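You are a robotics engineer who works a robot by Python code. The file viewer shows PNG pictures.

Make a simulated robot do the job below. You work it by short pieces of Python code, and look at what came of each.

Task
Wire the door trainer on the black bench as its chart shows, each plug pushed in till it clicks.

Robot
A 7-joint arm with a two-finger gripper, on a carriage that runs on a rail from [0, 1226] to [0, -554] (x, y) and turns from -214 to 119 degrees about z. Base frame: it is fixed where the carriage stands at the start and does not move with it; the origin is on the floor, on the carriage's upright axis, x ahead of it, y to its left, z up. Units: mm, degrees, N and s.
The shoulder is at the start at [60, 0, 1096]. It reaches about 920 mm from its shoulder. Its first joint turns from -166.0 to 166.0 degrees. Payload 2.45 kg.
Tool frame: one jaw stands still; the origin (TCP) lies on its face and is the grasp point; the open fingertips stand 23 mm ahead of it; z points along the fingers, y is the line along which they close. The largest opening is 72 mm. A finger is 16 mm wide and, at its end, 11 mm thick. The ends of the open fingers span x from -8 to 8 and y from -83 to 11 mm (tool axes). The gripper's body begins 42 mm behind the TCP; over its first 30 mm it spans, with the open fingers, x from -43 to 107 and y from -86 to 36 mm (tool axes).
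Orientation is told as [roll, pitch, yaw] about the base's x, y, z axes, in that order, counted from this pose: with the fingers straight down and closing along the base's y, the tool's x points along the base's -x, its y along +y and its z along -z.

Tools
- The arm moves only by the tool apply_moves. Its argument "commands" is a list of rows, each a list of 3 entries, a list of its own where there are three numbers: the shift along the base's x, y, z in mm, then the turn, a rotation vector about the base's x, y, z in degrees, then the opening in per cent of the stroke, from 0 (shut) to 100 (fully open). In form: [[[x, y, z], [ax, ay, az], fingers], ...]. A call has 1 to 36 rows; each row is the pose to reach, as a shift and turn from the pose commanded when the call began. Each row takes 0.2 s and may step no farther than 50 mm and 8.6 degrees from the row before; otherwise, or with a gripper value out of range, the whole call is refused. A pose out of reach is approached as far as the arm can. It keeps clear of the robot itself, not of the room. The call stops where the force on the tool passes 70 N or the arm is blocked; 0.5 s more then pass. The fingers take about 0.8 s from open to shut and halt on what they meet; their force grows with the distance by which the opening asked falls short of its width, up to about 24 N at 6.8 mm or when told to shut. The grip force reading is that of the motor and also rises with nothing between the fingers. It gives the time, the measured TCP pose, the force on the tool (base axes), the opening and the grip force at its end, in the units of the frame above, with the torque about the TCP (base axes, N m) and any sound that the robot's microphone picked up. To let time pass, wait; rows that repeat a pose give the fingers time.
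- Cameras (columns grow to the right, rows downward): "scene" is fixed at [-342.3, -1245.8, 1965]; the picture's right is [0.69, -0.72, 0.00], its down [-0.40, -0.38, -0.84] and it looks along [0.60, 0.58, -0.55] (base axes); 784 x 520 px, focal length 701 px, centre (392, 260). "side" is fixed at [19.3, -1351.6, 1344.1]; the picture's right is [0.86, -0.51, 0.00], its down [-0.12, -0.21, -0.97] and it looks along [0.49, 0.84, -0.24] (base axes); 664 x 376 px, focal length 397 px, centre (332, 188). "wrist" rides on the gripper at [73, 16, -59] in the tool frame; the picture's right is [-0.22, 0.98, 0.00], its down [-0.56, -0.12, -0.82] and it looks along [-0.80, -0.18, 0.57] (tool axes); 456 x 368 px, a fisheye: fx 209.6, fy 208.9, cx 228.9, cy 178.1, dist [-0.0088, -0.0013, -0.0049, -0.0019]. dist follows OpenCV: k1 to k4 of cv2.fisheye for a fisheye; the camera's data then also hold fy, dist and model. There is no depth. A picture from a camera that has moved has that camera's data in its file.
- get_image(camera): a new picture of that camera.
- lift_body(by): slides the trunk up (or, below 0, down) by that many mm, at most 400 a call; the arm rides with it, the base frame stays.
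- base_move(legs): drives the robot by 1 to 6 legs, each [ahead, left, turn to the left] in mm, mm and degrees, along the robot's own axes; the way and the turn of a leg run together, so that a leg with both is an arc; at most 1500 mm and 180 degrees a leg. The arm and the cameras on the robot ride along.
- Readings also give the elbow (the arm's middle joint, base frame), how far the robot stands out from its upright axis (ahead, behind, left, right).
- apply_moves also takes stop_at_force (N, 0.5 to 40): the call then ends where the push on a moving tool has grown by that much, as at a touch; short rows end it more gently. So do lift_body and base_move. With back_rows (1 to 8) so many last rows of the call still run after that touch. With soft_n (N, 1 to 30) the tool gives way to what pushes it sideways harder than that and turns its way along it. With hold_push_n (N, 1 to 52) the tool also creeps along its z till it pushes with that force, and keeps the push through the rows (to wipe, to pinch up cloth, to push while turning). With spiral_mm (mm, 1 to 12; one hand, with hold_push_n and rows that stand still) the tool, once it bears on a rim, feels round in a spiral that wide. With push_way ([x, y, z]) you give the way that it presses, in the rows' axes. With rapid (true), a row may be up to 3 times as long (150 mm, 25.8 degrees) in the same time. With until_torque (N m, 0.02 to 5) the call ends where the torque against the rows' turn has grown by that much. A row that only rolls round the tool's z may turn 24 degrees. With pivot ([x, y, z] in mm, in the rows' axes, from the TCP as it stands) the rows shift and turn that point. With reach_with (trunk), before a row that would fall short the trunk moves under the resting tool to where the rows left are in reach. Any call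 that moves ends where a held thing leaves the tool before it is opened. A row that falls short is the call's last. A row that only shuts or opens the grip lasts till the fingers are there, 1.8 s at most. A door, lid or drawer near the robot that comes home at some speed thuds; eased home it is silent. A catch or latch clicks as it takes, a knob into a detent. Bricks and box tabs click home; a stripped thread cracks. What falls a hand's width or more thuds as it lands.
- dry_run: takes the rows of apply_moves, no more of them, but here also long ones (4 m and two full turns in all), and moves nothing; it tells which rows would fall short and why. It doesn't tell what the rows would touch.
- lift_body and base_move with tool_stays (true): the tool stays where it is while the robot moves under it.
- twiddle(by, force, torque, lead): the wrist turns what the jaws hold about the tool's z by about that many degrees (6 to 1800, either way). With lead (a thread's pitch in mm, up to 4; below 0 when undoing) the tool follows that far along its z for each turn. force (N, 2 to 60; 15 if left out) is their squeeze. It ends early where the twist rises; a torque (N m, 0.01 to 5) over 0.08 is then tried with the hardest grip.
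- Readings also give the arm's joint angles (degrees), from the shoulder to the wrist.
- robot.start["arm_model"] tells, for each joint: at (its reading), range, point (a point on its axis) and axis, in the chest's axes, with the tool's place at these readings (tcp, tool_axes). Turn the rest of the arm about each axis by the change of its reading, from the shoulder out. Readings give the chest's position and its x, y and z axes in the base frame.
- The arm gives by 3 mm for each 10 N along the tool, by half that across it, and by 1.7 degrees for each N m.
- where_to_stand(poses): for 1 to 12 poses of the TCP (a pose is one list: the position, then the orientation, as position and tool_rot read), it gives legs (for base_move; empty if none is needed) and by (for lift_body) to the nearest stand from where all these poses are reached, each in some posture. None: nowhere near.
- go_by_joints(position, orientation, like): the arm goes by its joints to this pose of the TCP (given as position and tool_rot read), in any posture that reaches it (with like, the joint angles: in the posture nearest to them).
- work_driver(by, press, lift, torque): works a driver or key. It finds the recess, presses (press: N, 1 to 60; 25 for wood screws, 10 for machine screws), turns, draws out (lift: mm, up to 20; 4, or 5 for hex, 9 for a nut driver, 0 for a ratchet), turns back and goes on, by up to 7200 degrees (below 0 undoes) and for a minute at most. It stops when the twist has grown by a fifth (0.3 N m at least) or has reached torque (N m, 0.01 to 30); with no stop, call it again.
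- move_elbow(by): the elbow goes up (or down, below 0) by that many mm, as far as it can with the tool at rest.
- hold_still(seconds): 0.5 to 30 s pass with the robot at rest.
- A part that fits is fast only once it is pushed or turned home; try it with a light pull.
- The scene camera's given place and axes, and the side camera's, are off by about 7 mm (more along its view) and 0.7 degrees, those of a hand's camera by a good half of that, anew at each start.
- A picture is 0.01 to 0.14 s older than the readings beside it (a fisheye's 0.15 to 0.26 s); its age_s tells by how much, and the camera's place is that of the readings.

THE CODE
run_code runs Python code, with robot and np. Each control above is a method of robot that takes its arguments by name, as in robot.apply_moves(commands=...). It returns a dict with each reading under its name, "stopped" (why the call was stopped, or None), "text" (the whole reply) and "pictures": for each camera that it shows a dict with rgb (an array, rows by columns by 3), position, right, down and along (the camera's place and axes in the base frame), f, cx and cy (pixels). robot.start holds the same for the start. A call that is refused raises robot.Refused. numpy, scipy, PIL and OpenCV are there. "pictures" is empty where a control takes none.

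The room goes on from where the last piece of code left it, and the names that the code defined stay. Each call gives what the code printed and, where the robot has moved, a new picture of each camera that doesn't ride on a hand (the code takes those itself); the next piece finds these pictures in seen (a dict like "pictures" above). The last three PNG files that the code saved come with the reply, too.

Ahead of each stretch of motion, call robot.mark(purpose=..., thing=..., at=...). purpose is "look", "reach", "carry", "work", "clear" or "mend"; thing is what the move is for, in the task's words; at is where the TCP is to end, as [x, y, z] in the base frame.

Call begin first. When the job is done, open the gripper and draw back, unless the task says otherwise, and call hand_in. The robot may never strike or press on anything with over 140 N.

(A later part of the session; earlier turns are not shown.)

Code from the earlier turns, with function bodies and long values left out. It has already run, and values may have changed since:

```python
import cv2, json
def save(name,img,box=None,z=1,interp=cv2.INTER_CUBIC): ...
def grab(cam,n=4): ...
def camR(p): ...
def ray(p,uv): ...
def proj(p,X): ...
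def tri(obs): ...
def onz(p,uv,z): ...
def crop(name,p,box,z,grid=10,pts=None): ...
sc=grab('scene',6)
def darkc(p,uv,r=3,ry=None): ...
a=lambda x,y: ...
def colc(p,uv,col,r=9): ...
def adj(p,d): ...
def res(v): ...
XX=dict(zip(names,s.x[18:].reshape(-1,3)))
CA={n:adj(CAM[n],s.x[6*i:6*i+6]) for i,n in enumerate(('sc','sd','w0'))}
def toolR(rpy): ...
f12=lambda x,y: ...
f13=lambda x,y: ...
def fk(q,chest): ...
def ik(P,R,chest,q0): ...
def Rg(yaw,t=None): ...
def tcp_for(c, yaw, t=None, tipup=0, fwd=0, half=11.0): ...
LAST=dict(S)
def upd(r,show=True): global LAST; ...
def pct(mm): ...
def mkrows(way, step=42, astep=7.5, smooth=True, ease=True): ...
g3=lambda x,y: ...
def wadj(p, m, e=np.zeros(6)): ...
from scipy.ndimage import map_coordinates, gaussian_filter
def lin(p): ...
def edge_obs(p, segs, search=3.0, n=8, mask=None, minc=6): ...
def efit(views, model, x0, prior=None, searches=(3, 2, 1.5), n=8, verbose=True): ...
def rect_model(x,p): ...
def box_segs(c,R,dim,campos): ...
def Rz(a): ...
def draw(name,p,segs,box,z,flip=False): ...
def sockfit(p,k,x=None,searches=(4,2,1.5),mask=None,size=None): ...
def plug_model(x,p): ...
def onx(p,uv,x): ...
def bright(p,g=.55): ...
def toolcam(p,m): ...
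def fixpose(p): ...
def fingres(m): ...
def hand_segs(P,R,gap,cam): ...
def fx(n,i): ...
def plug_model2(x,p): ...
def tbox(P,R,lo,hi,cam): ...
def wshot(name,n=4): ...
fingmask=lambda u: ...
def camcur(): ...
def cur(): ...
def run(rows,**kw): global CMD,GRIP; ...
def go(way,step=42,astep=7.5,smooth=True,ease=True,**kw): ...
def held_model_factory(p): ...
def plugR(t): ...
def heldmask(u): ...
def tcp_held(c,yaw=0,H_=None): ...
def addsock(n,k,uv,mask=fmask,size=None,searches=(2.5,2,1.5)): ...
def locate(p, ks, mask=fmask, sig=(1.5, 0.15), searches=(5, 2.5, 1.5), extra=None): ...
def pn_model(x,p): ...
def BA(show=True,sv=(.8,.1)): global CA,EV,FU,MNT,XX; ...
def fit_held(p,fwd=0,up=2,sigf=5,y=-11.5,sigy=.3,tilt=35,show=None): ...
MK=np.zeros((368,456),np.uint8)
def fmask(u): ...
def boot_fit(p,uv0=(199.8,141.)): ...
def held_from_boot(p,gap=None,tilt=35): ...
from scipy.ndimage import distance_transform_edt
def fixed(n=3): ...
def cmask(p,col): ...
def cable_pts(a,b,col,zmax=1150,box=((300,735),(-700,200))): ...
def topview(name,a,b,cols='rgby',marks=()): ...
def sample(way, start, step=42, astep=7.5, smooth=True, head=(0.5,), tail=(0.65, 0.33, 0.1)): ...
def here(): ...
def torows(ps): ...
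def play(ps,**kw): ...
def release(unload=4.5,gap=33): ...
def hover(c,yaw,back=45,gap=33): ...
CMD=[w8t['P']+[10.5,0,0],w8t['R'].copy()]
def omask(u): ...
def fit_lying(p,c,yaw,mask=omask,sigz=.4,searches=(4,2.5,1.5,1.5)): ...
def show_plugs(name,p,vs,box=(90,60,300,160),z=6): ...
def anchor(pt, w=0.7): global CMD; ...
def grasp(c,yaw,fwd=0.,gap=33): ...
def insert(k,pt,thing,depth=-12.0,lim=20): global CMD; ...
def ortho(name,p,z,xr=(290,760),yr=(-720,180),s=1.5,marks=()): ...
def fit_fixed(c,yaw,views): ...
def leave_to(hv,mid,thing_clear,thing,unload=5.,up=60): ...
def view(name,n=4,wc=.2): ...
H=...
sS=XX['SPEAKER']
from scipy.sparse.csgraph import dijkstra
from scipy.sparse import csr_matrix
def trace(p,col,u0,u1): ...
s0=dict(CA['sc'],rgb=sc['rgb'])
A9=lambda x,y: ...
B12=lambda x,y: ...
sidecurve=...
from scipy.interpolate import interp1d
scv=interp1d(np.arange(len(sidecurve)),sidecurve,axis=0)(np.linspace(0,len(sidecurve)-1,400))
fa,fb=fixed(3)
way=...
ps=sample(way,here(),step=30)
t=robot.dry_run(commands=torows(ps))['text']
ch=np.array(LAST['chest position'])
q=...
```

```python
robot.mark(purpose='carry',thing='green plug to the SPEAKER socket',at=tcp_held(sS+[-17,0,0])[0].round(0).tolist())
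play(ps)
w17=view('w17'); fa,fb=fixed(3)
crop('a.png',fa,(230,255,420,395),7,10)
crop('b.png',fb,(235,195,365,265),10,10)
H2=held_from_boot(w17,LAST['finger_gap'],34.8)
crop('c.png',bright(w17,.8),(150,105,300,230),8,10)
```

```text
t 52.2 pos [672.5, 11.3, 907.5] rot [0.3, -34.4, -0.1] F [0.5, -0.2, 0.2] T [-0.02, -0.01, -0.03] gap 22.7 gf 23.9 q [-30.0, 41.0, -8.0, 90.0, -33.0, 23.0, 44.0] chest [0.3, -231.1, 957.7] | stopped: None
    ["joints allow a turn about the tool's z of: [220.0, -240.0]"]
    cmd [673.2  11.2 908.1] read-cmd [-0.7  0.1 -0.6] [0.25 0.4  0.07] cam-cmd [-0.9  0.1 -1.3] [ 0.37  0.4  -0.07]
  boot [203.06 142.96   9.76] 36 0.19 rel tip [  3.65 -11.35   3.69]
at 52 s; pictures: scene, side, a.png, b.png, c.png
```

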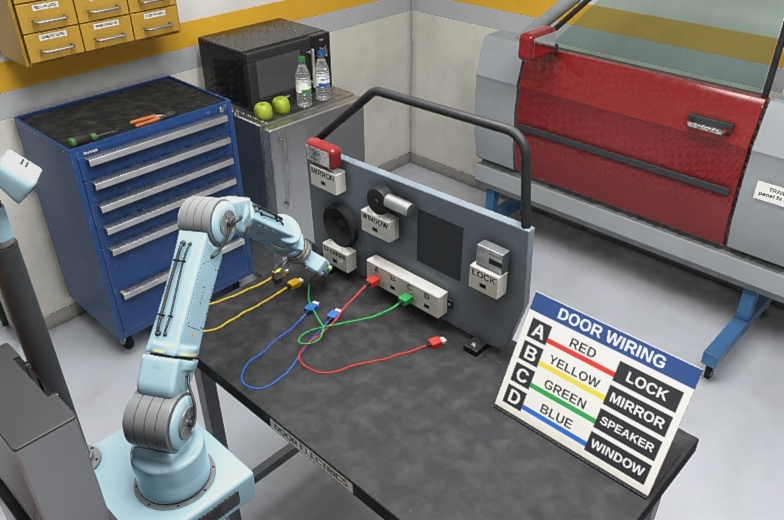

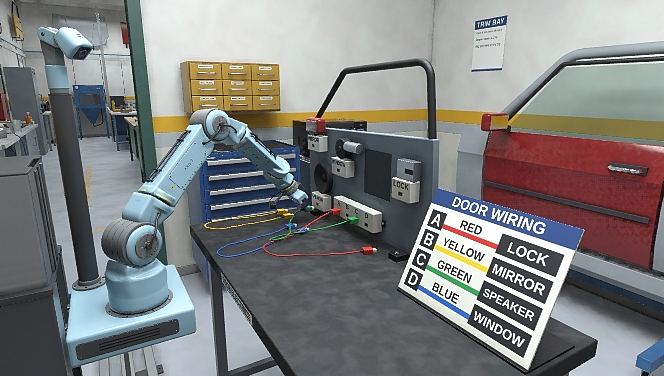

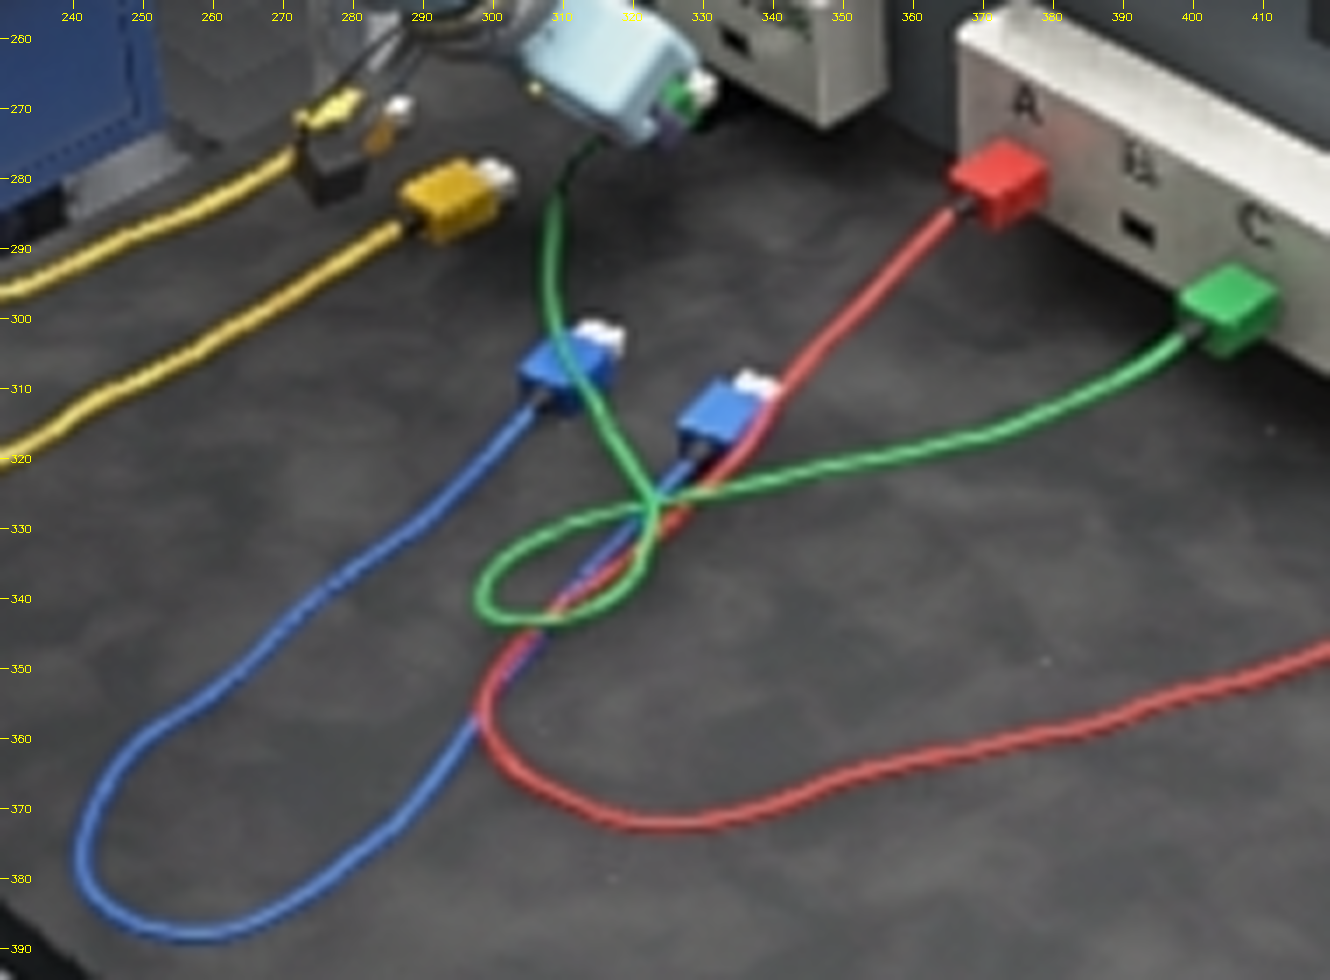

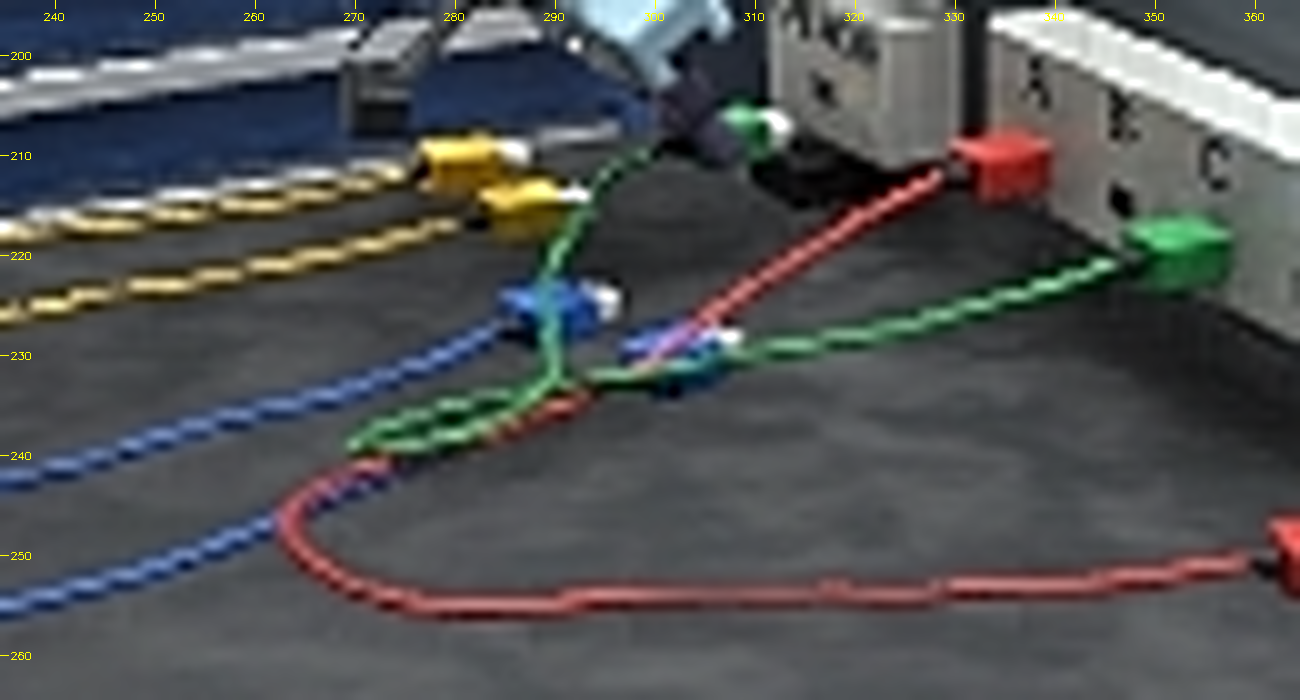

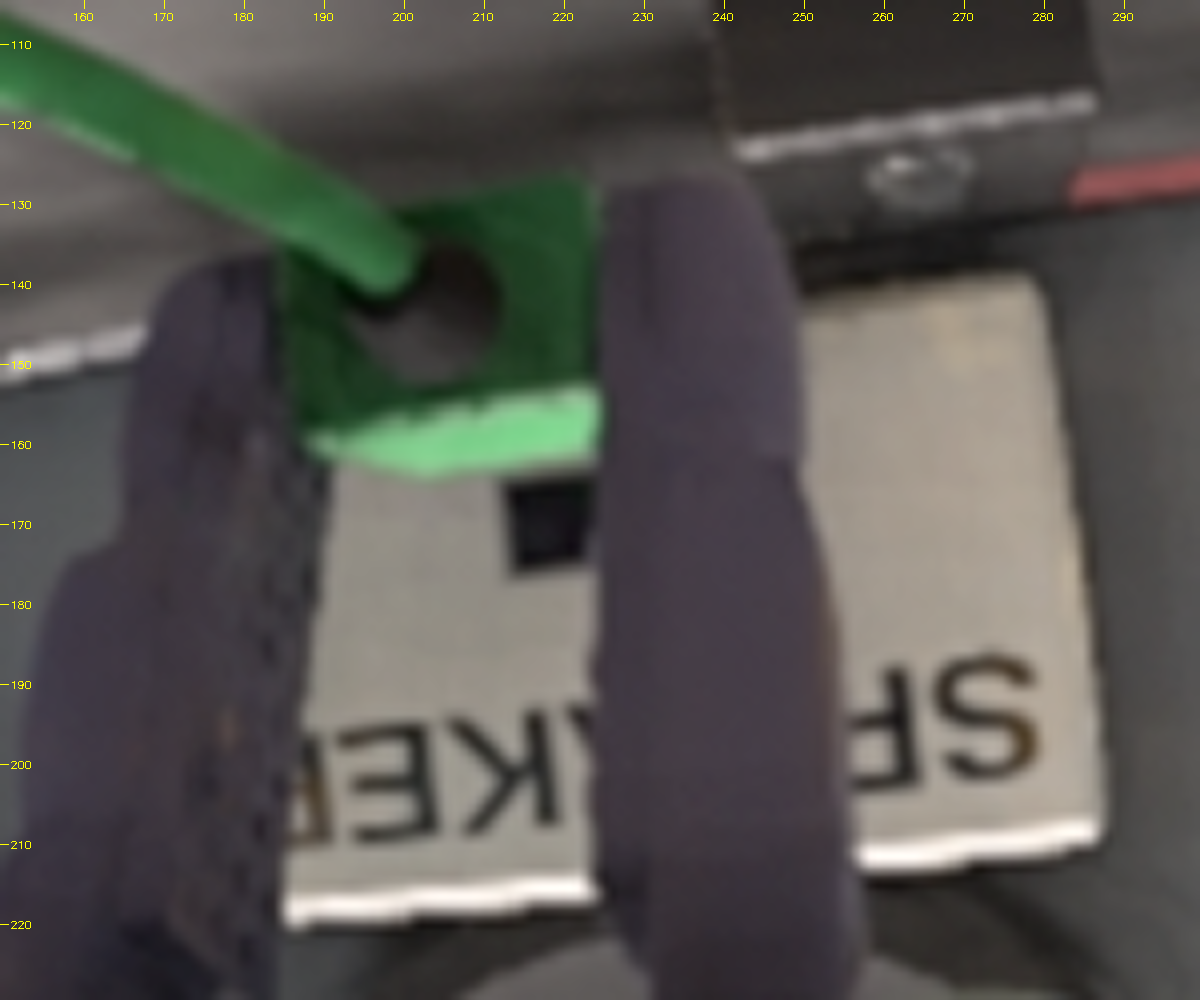

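```python
MK[162:166,190:223]=0; MK[160:164,190:223]=1
w17t=locate(w17,['SPEAKER','WINDOW'],mask=fmask,sig=(1.,.1),searches=(4,2,1.5))
H=np.r_[(H[:3]+2*H2[:3])/3,34.8,30,24,16]
print('plug-socket',(w17t['P']+w17t['R']@H[:3]-sS).round(2))
sg=[s for k in('SPEAKER','WINDOW') for s in rect_model(np.r_[XX[k],17.4,10.35],None)[0]]
draw('a.png',w17t,sg,(190,150,250,190),16)
draw('b.png',w17t,sg,(95,295,145,335),16);
```

```text
locate [ 0.22  0.75  0.05  0.   -0.    0.02] {'SPEAKER': (13, 0.07)}
plug-socket [-45.95   2.92 -12.01]
at 52 s; pictures: a.png, b.png
```

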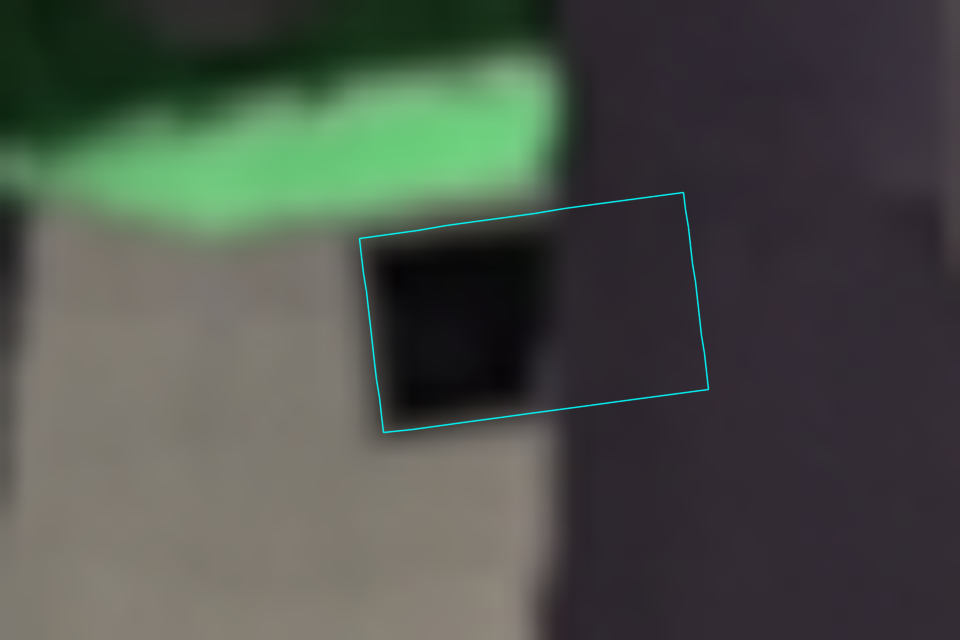

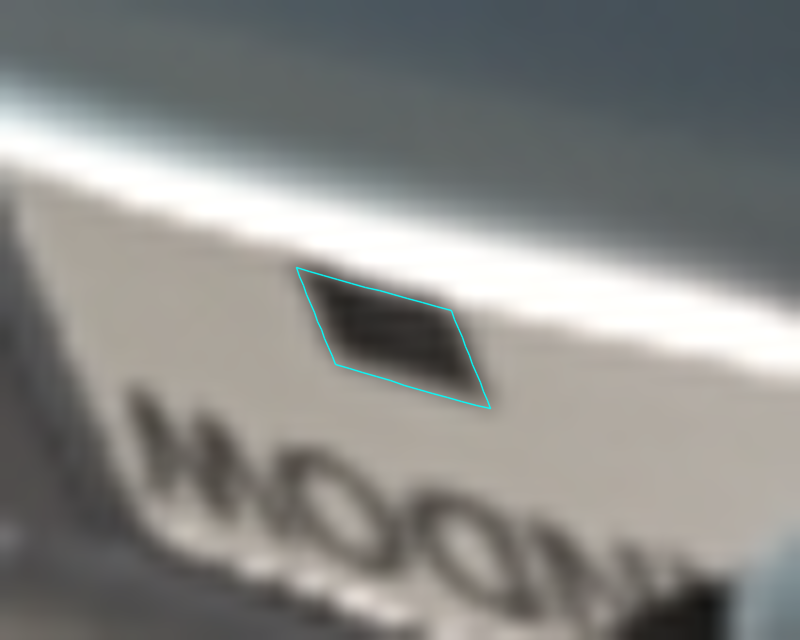

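```python
r=insert('SPEAKER',w17t,'green plug into the SPEAKER socket',depth=-12.3)
w18=view('w18',wc=0); H2=held_from_boot(w18,LAST['finger_gap'],34.8)
print('plug-socket by readings',(w18['P']+w18['R']@H[:3]-sS).round(2))
crop('a.png',bright(w18,.8),(120,80,330,240),6,10)
fa,fb=fixed(3)
crop('b.png',fa,(270,240,420,385),8,10)
```

```text
t 55.5 pos [701.2, 7.6, 920.1] rot [-0.3, -34.3, -0.4] F [-16.5, -3.4, 2.2] T [-0.06, 0.23, -0.29] gap 22.7 gf 23.6 q [-27.0, 43.0, -5.0, 82.0, -33.0, 29.0, 38.0] chest [-1.4, -232.1, 957.5] | stopped: None
    ["joints allow a turn about the tool's z of: [210.0, -230.0]", 'heard: snap']
    cmd [706.4   9.8 919.1] read-cmd [-5.2 -2.2  1. ] [-0.25  0.5  -0.57] cam-cmd [-5.6 -0.9  2. ] [-0.29  0.54 -0.53]
  boot [202.69 142.54  10.14] 36 0.14 rel tip [  3.   -11.35   3.55]
plug-socket by readings [-17.9   -1.21   1.26]
at 56 s; pictures: scene, side, a.png, b.png
```

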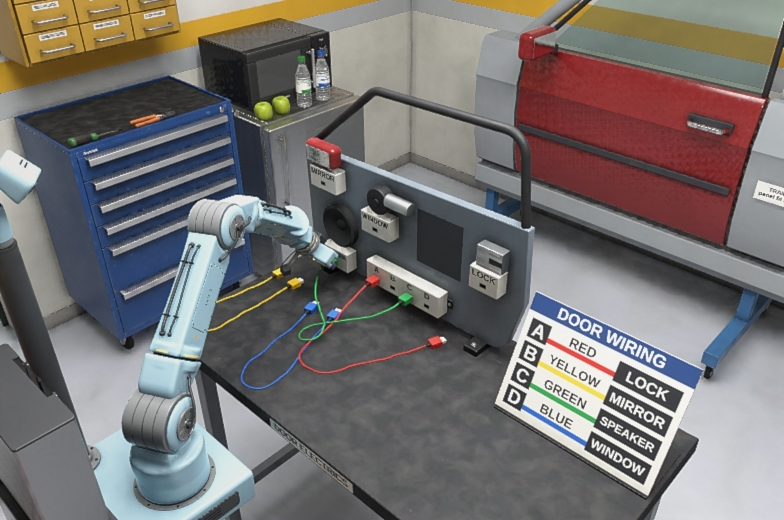

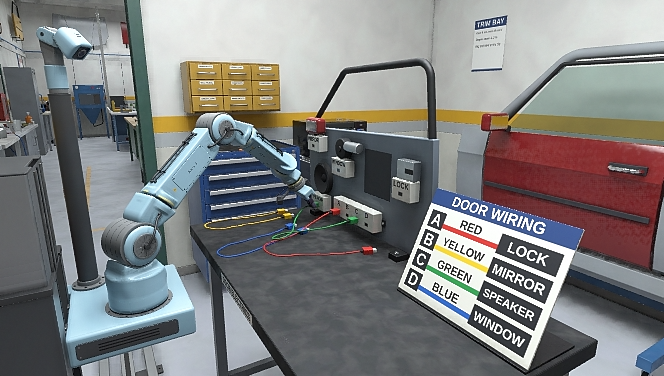

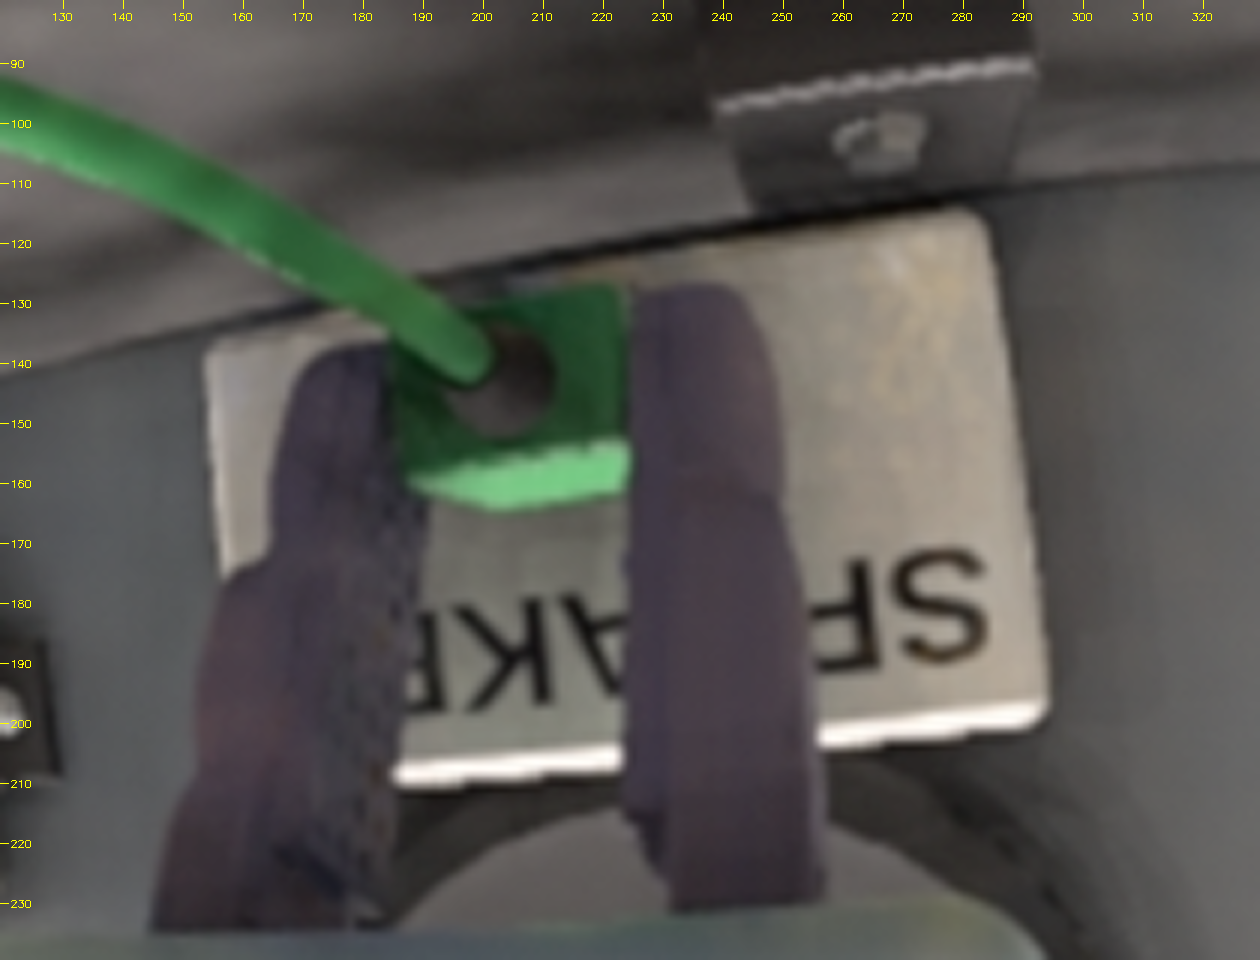

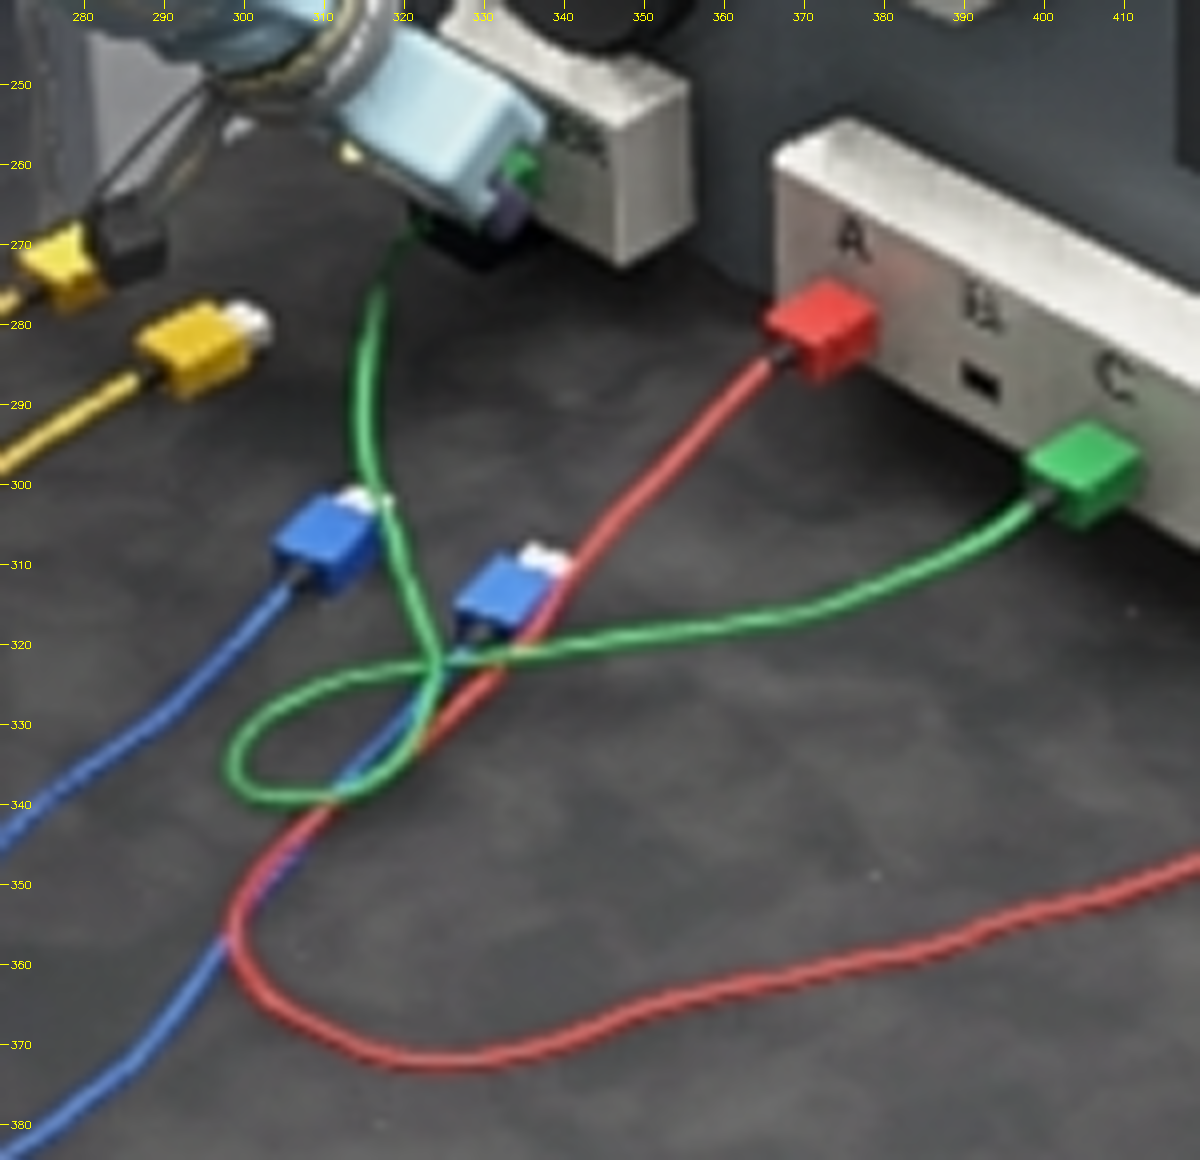

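```python
leave_to(hover([698.5,-402],-22.5),[([655,-110,1000],-3),([645,-290,995],-14)],'green plug in the SPEAKER socket','red plug for the LOCK socket',unload=5.2)
w19=view('w19')
w19t=locate(w19,['D','B'],mask=omask,sig=(.8,.1),searches=(4,2,1.5))
vr2=fit_lying(w19t,[698.5,-402],-22.5)
print(w19t['P'],CMD[0])
show_plugs('b.png',w19t,[vr2],(150,70,300,145),8)
crop('a.png',bright(w19,.8),(0,0,456,368),3,20)
```

```text
18 every row is in reach
t 56.2 pos [701.1, 9.0, 919.9] rot [-0.2, -35.1, 0.2] F [-1.1, 0.8, -0.3] T [-0.01, -0.04, -0.01] gap 32.6 gf 0.0 q [-27.0, 43.0, -5.0, 83.0, -33.0, 27.0, 38.0] chest [-0.0, -230.7, 956.1] | stopped: None
    ["joints allow a turn about the tool's z of: [210.0, -230.0]"]
    cmd [701.2   9.8 919.1] read-cmd [-0.1 -0.8  0.8] [-0.16 -0.3   0.09] cam-cmd [-0.2 -0.9 -0.6] [-0.22 -0.1   0.13]
t 59.5 pos [665.6, -374.5, 913.7] rot [-0.3, -35.0, -21.9] F [-0.1, 0.0, 0.7] T [0.02, -0.02, 0.02] gap 32.6 gf 0.0 q [8.0, 36.0, -6.0, 100.0, -20.0, 12.0, 24.0] chest [0.1, -230.8, 956.2] | stopped: None
    ["joints allow a turn about the tool's z of: [240.0, -230.0]"]
    cmd [ 668.  -373.7  911.7] read-cmd [-2.4 -0.8  2. ] [-0.23  0.09  0.43] cam-cmd [-0.6  0.6  0.4] [-0.3   0.03  0.44]
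  locate [-0.35  0.25  0.13 -0.02 -0.01  0.02] {'D': (32, 0.1), 'B': (23, 0.17)}
  n 85 med res px 0.21
  lying [ 699.17 -401.01  858.4   -23.53   30.07   23.24   15.61]
[ 666.46917543 -373.48995397  912.83941741] [ 668.01408338 -373.6773518   911.70317242]
at 60 s; pictures: scene, side, b.png, a.png
```

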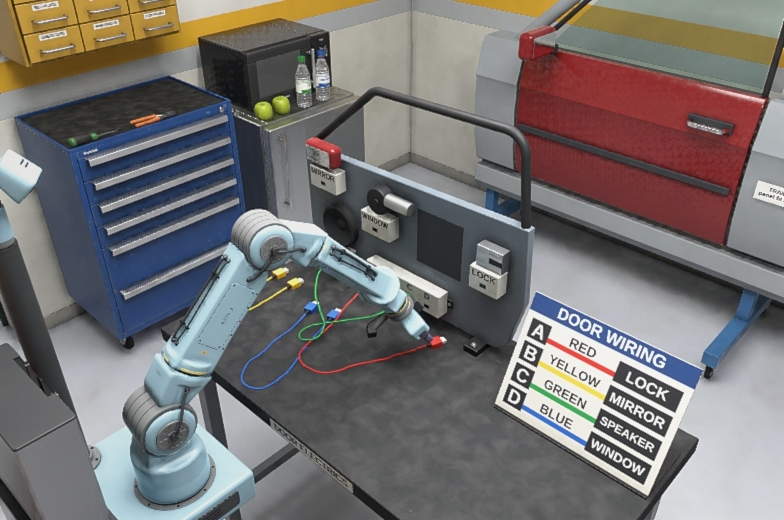

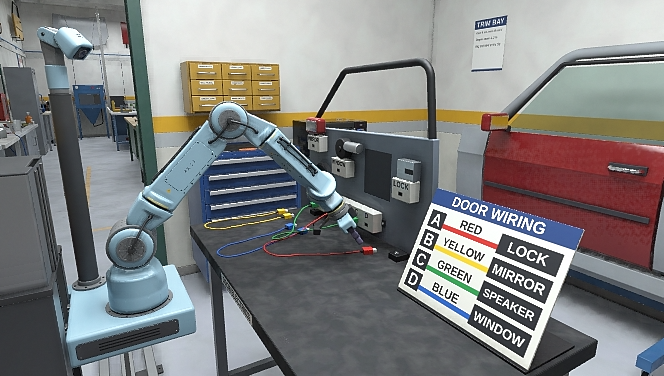

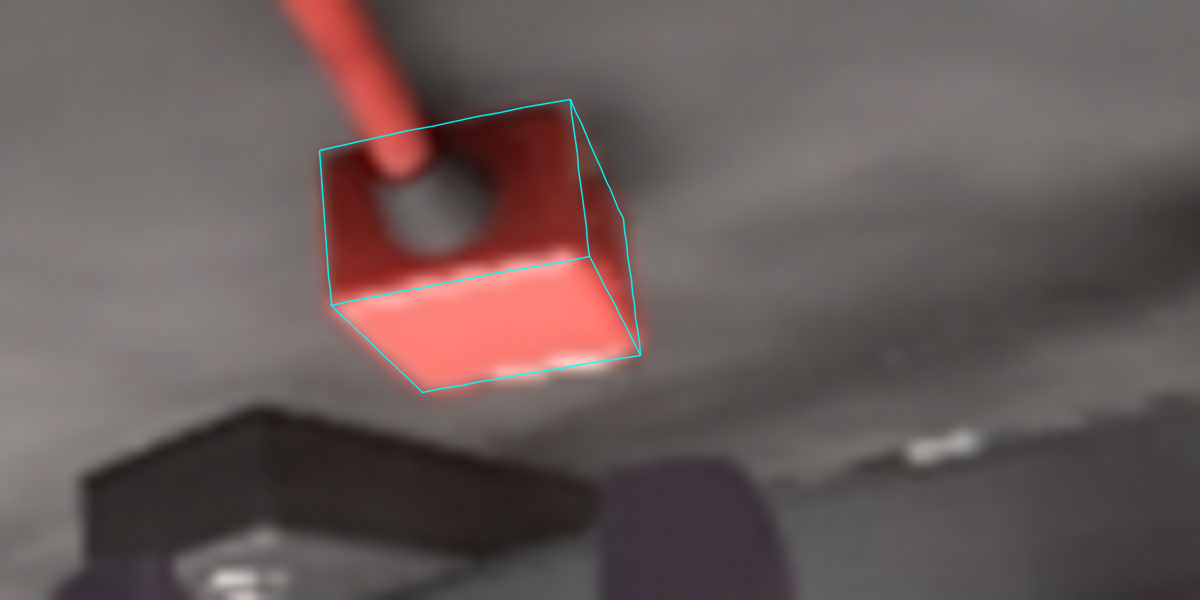

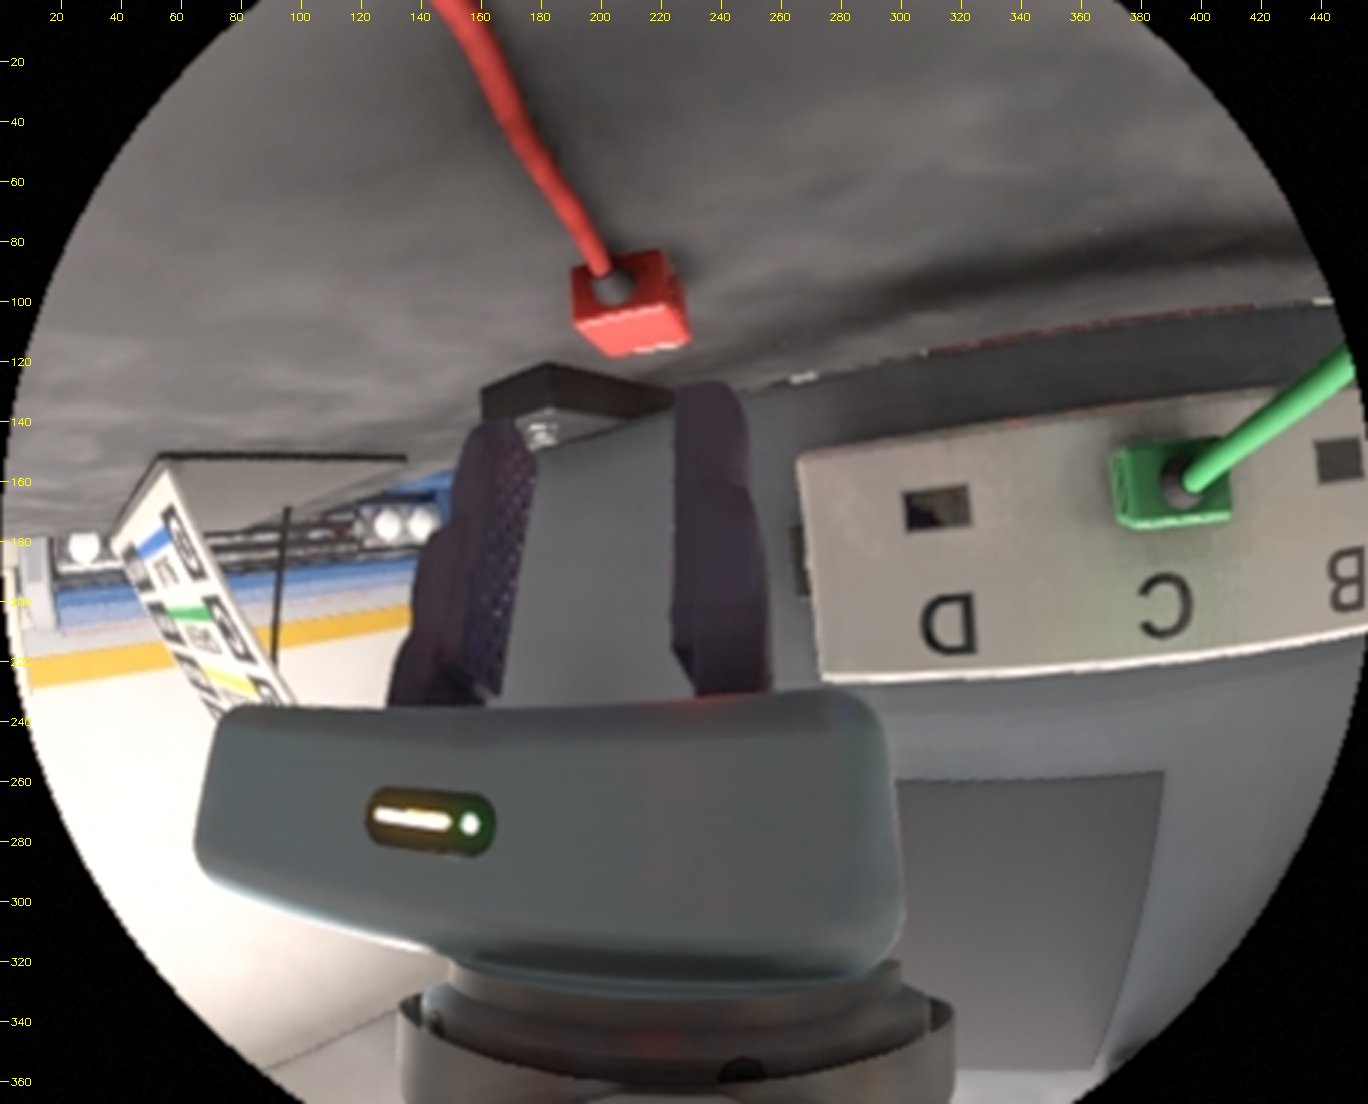

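```python
TIPUP=-2.0
anchor(w19t,1.); CMD[1]=w19t['R'].copy()
grasp([699.,-401.2],-23.)
w20=view('w20'); tilt=-LAST['tool_rot'][1]*.3+35*.7; H=held_from_boot(w20,LAST['finger_gap'],tilt)
crop('b.png',bright(w20,.8),(150,105,260,190),10,10)
if 21.5<LAST['finger_gap']<24.5 and np.linalg.norm(LAST['contact_force'])<8:
    sL=XX['LOCK']; robot.mark(purpose='carry',thing='red plug to the LOCK socket',at=tcp_held(sL+[-17,0,0])[0].round(0).tolist())
    way=[(*tcp_held([680,-400,900],-21),0),(*tcp_held([655,-480,1010],-8),0),(*tcp_held(sL+[-70,0,-16]),0),(*tcp_held(sL+[-46,3,-11]),0)]
    ps=sample(way,here(),step=32); ps.append(ps[-1]); t=robot.dry_run(commands=torows(ps))['text']; print(len(ps),t)
    assert t.startswith('every row')
    play(ps)
    w21=view('w21'); crop('a.png',bright(w21,.8),(0,0,456,368),3,20)
    w21t=locate(w21,['LOCK'],mask=fmask,sig=(1.,.1),searches=(4,2,1.5)); H2=held_from_boot(w21,LAST['finger_gap'],tilt)
    print('plug-socket',(w21t['P']+w21t['R']@H2[:3]-sL).round(2))
    fa,fb=fixed(3); crop('c.png',fa,(270,255,470,395),6,10)
```

```text
t 61.3 pos [693.3, -385.1, 873.7] rot [-0.3, -35.0, -23.1] F [0.9, 0.1, -0.3] T [-0.01, 0.03, -0.03] gap 22.7 gf 23.9 q [7.0, 42.0, -7.0, 95.0, -19.0, 11.0, 25.0] chest [-0.0, -230.7, 956.2] | stopped: None
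    ["joints allow a turn about the tool's z of: [230.0, -240.0]"]
    cmd [ 691.5 -385.   875.2] read-cmd [ 1.8 -0.1 -1.5] [-0.23  0.1  -0.27] cam-cmd [ 0.5  0.4 -1.3] [-0.23  0.15 -0.3 ]
  boot [199.43 142.5    9.9 ] 36 0.13 rel tip [ -3.16 -11.35   4.42]
11 every row is in reach
t 63.6 pos [680.7, -490.7, 1061.3] rot [-0.3, -34.9, -0.3] F [0.4, 0.9, 0.7] T [-0.03, -0.01, -0.02] gap 22.7 gf 23.7 q [46.0, 37.0, 34.0, 74.0, -23.0, 48.0, -29.0] chest [-0.0, -230.8, 955.9] | stopped: None
    ["joints allow a turn about the tool's z of: [260.0, -160.0]"]
    cmd [ 679.1 -489.4 1062.9] read-cmd [ 1.6 -1.3 -1.6] [-0.25  0.1  -0.47] cam-cmd [ 1.7 -0.9 -0.7] [-0.15  0.1  -0.38]
  locate [-0.12 -0.51 -0.79  0.    0.02 -0.01] {'LOCK': (14, 0.04)}
  boot [199.68 141.85  10.12] 36 0.15 rel tip [ -2.59 -11.35   3.99]
plug-socket [-44.35   1.46 -13.15]
at 64 s; pictures: scene, side, b.png, a.png, c.png
```

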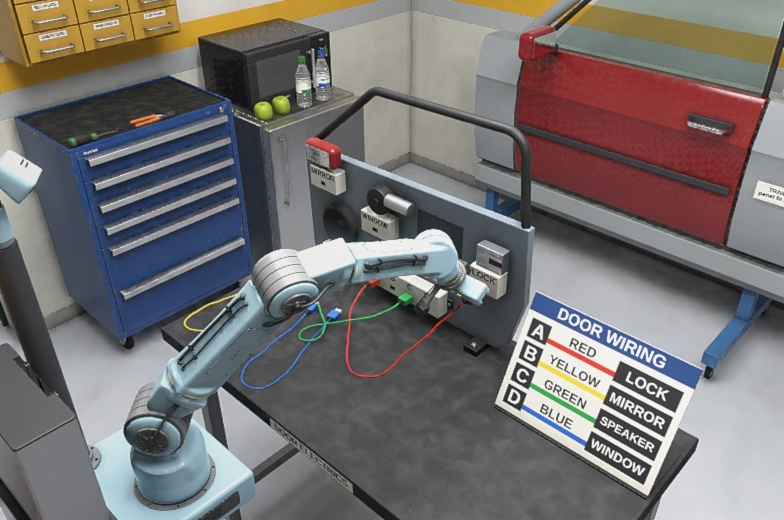

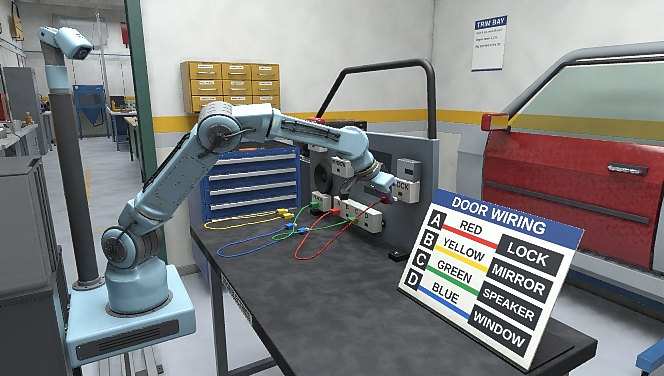

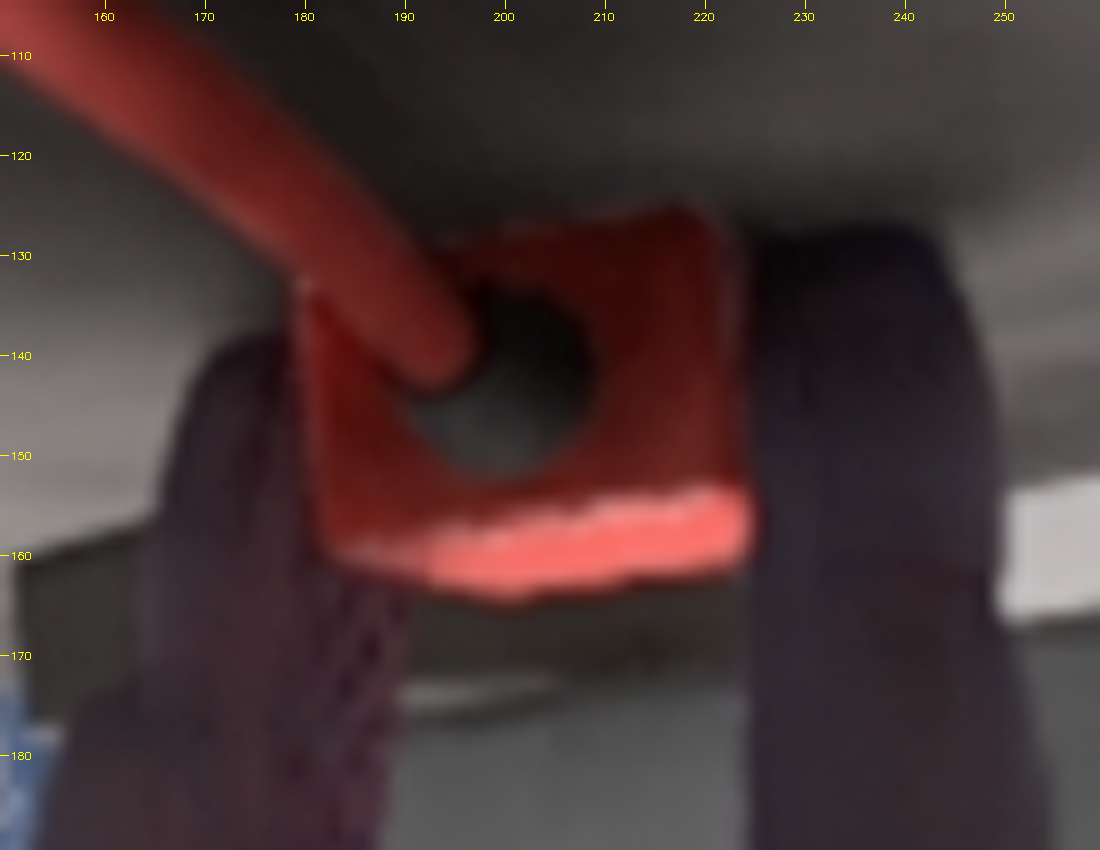

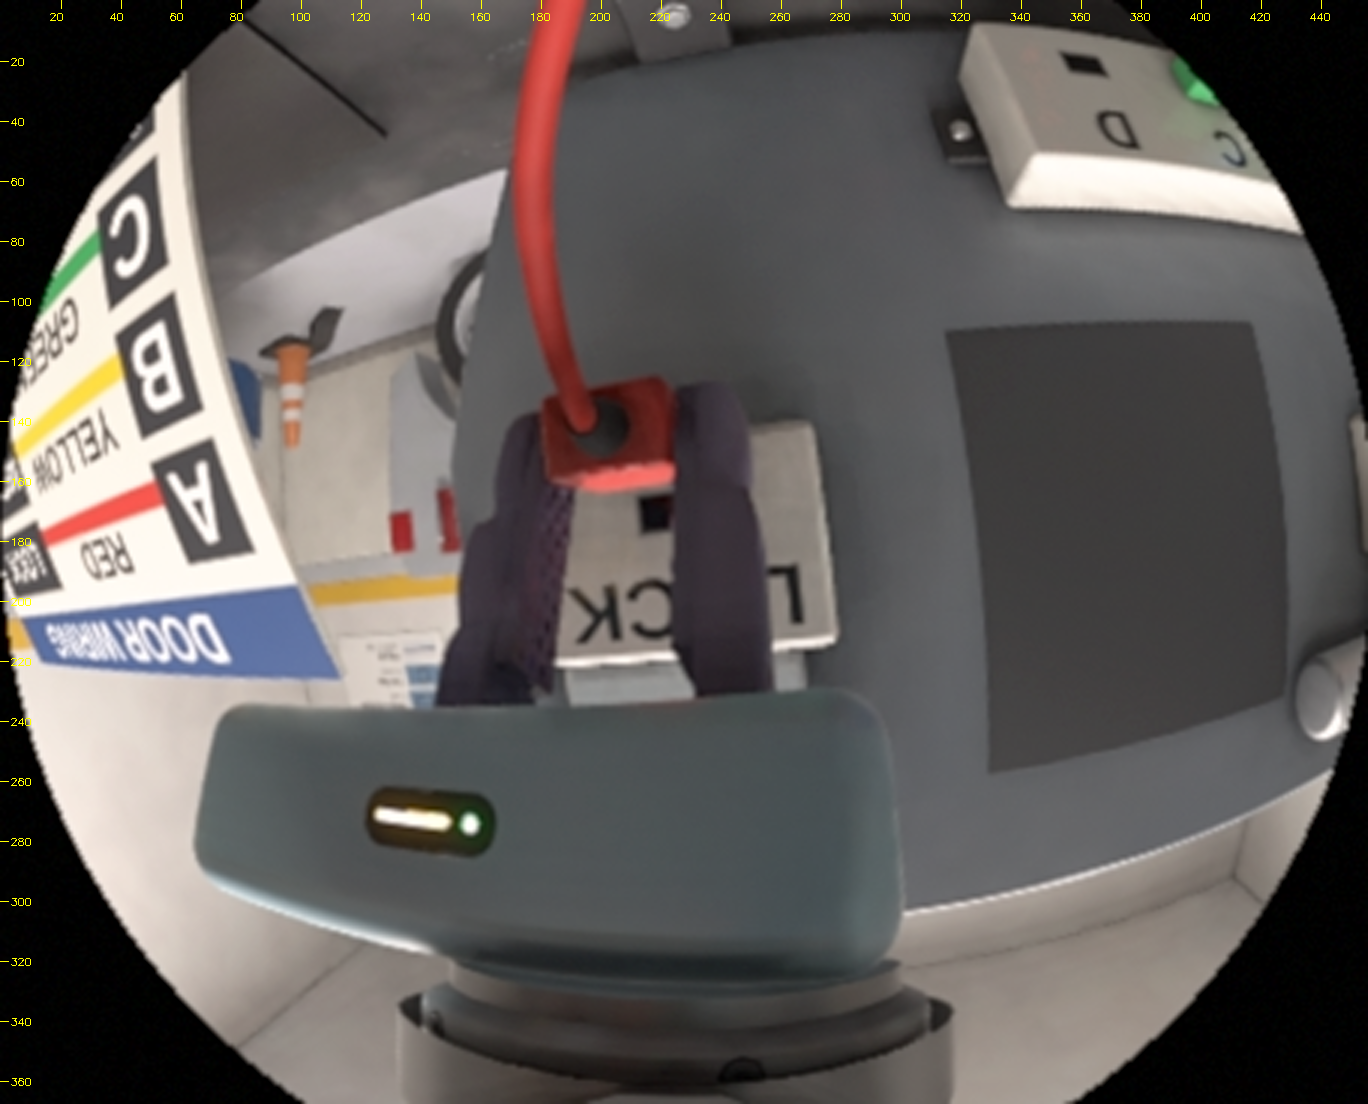

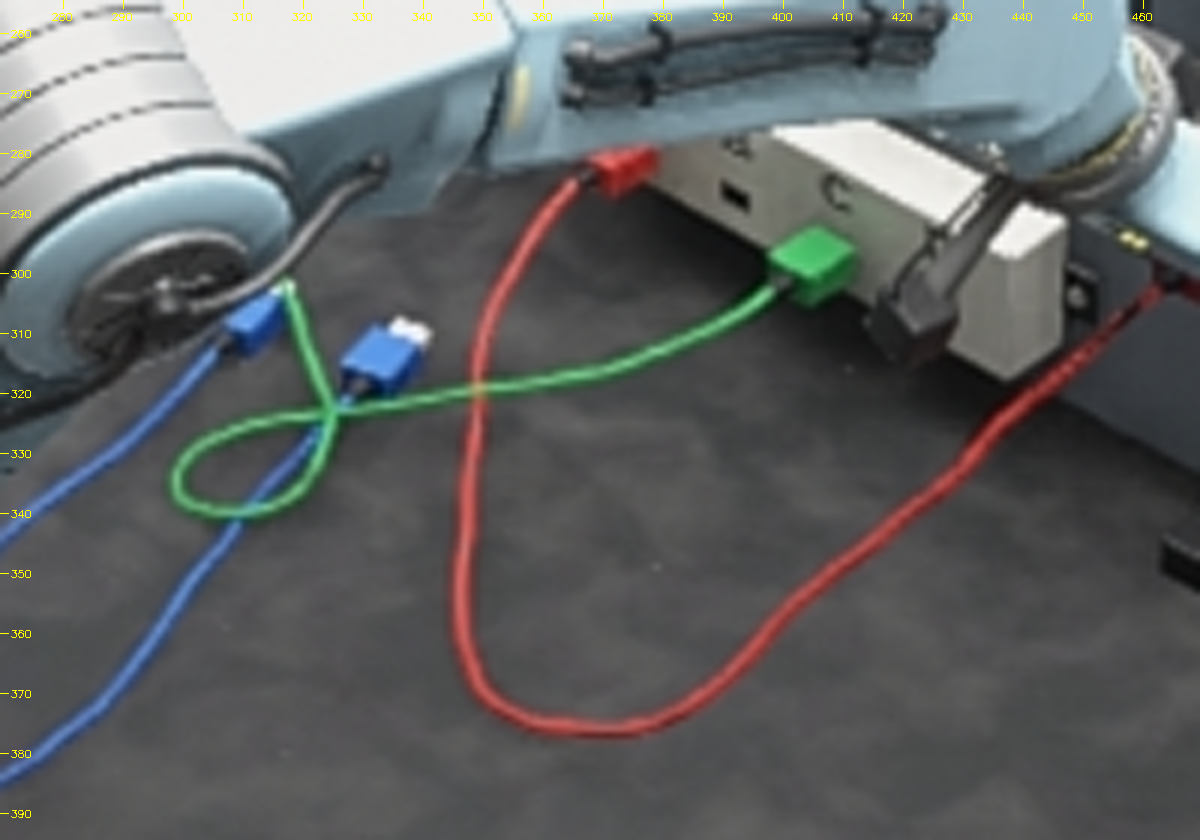

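```python
H=H2.copy(); AIM=np.array([0,.3,-.1])
r=insert('LOCK',w21t,'red plug into the LOCK socket',depth=-12.5)
w22=view('w22',wc=0); H2=held_from_boot(w22,LAST['finger_gap'],H[3])
print('plug-socket by readings',(w22['P']+w22['R']@H[:3]-sL).round(2))
crop('a.png',bright(w22,.8),(120,80,330,240),6,10)
fa,fb=fixed(4)
crop('b.png',fa,(285,290,375,355),14,10)
crop('c.png',fb,(255,200,345,255),14,10)
```

```text
t 66.8 pos [708.0, -492.4, 1075.8] rot [0.0, -34.8, -0.1] F [-13.3, 1.4, -0.1] T [0.0, 0.17, -0.13] gap 22.7 gf 23.4 q [42.0, 41.0, 33.0, 64.0, -26.0, 55.0, -31.0] chest [-0.3, -231.4, 955.9] | stopped: None
    ["joints allow a turn about the tool's z of: [250.0, -150.0]", 'heard: snap']
    cmd [ 712.1 -492.1 1074.2] read-cmd [-4.1 -0.3  1.6] [ 0.   0.2 -0.1] cam-cmd [-3.6  0.5  0.4] [-0.03  0.3  -0.1 ]
  boot [199.53 141.95  10.17] 36 0.11 rel tip [ -2.87 -11.35   4.08]
plug-socket by readings [-16.38   0.36   0.88]
at 67 s; pictures: scene, side, a.png, b.png, c.png
```

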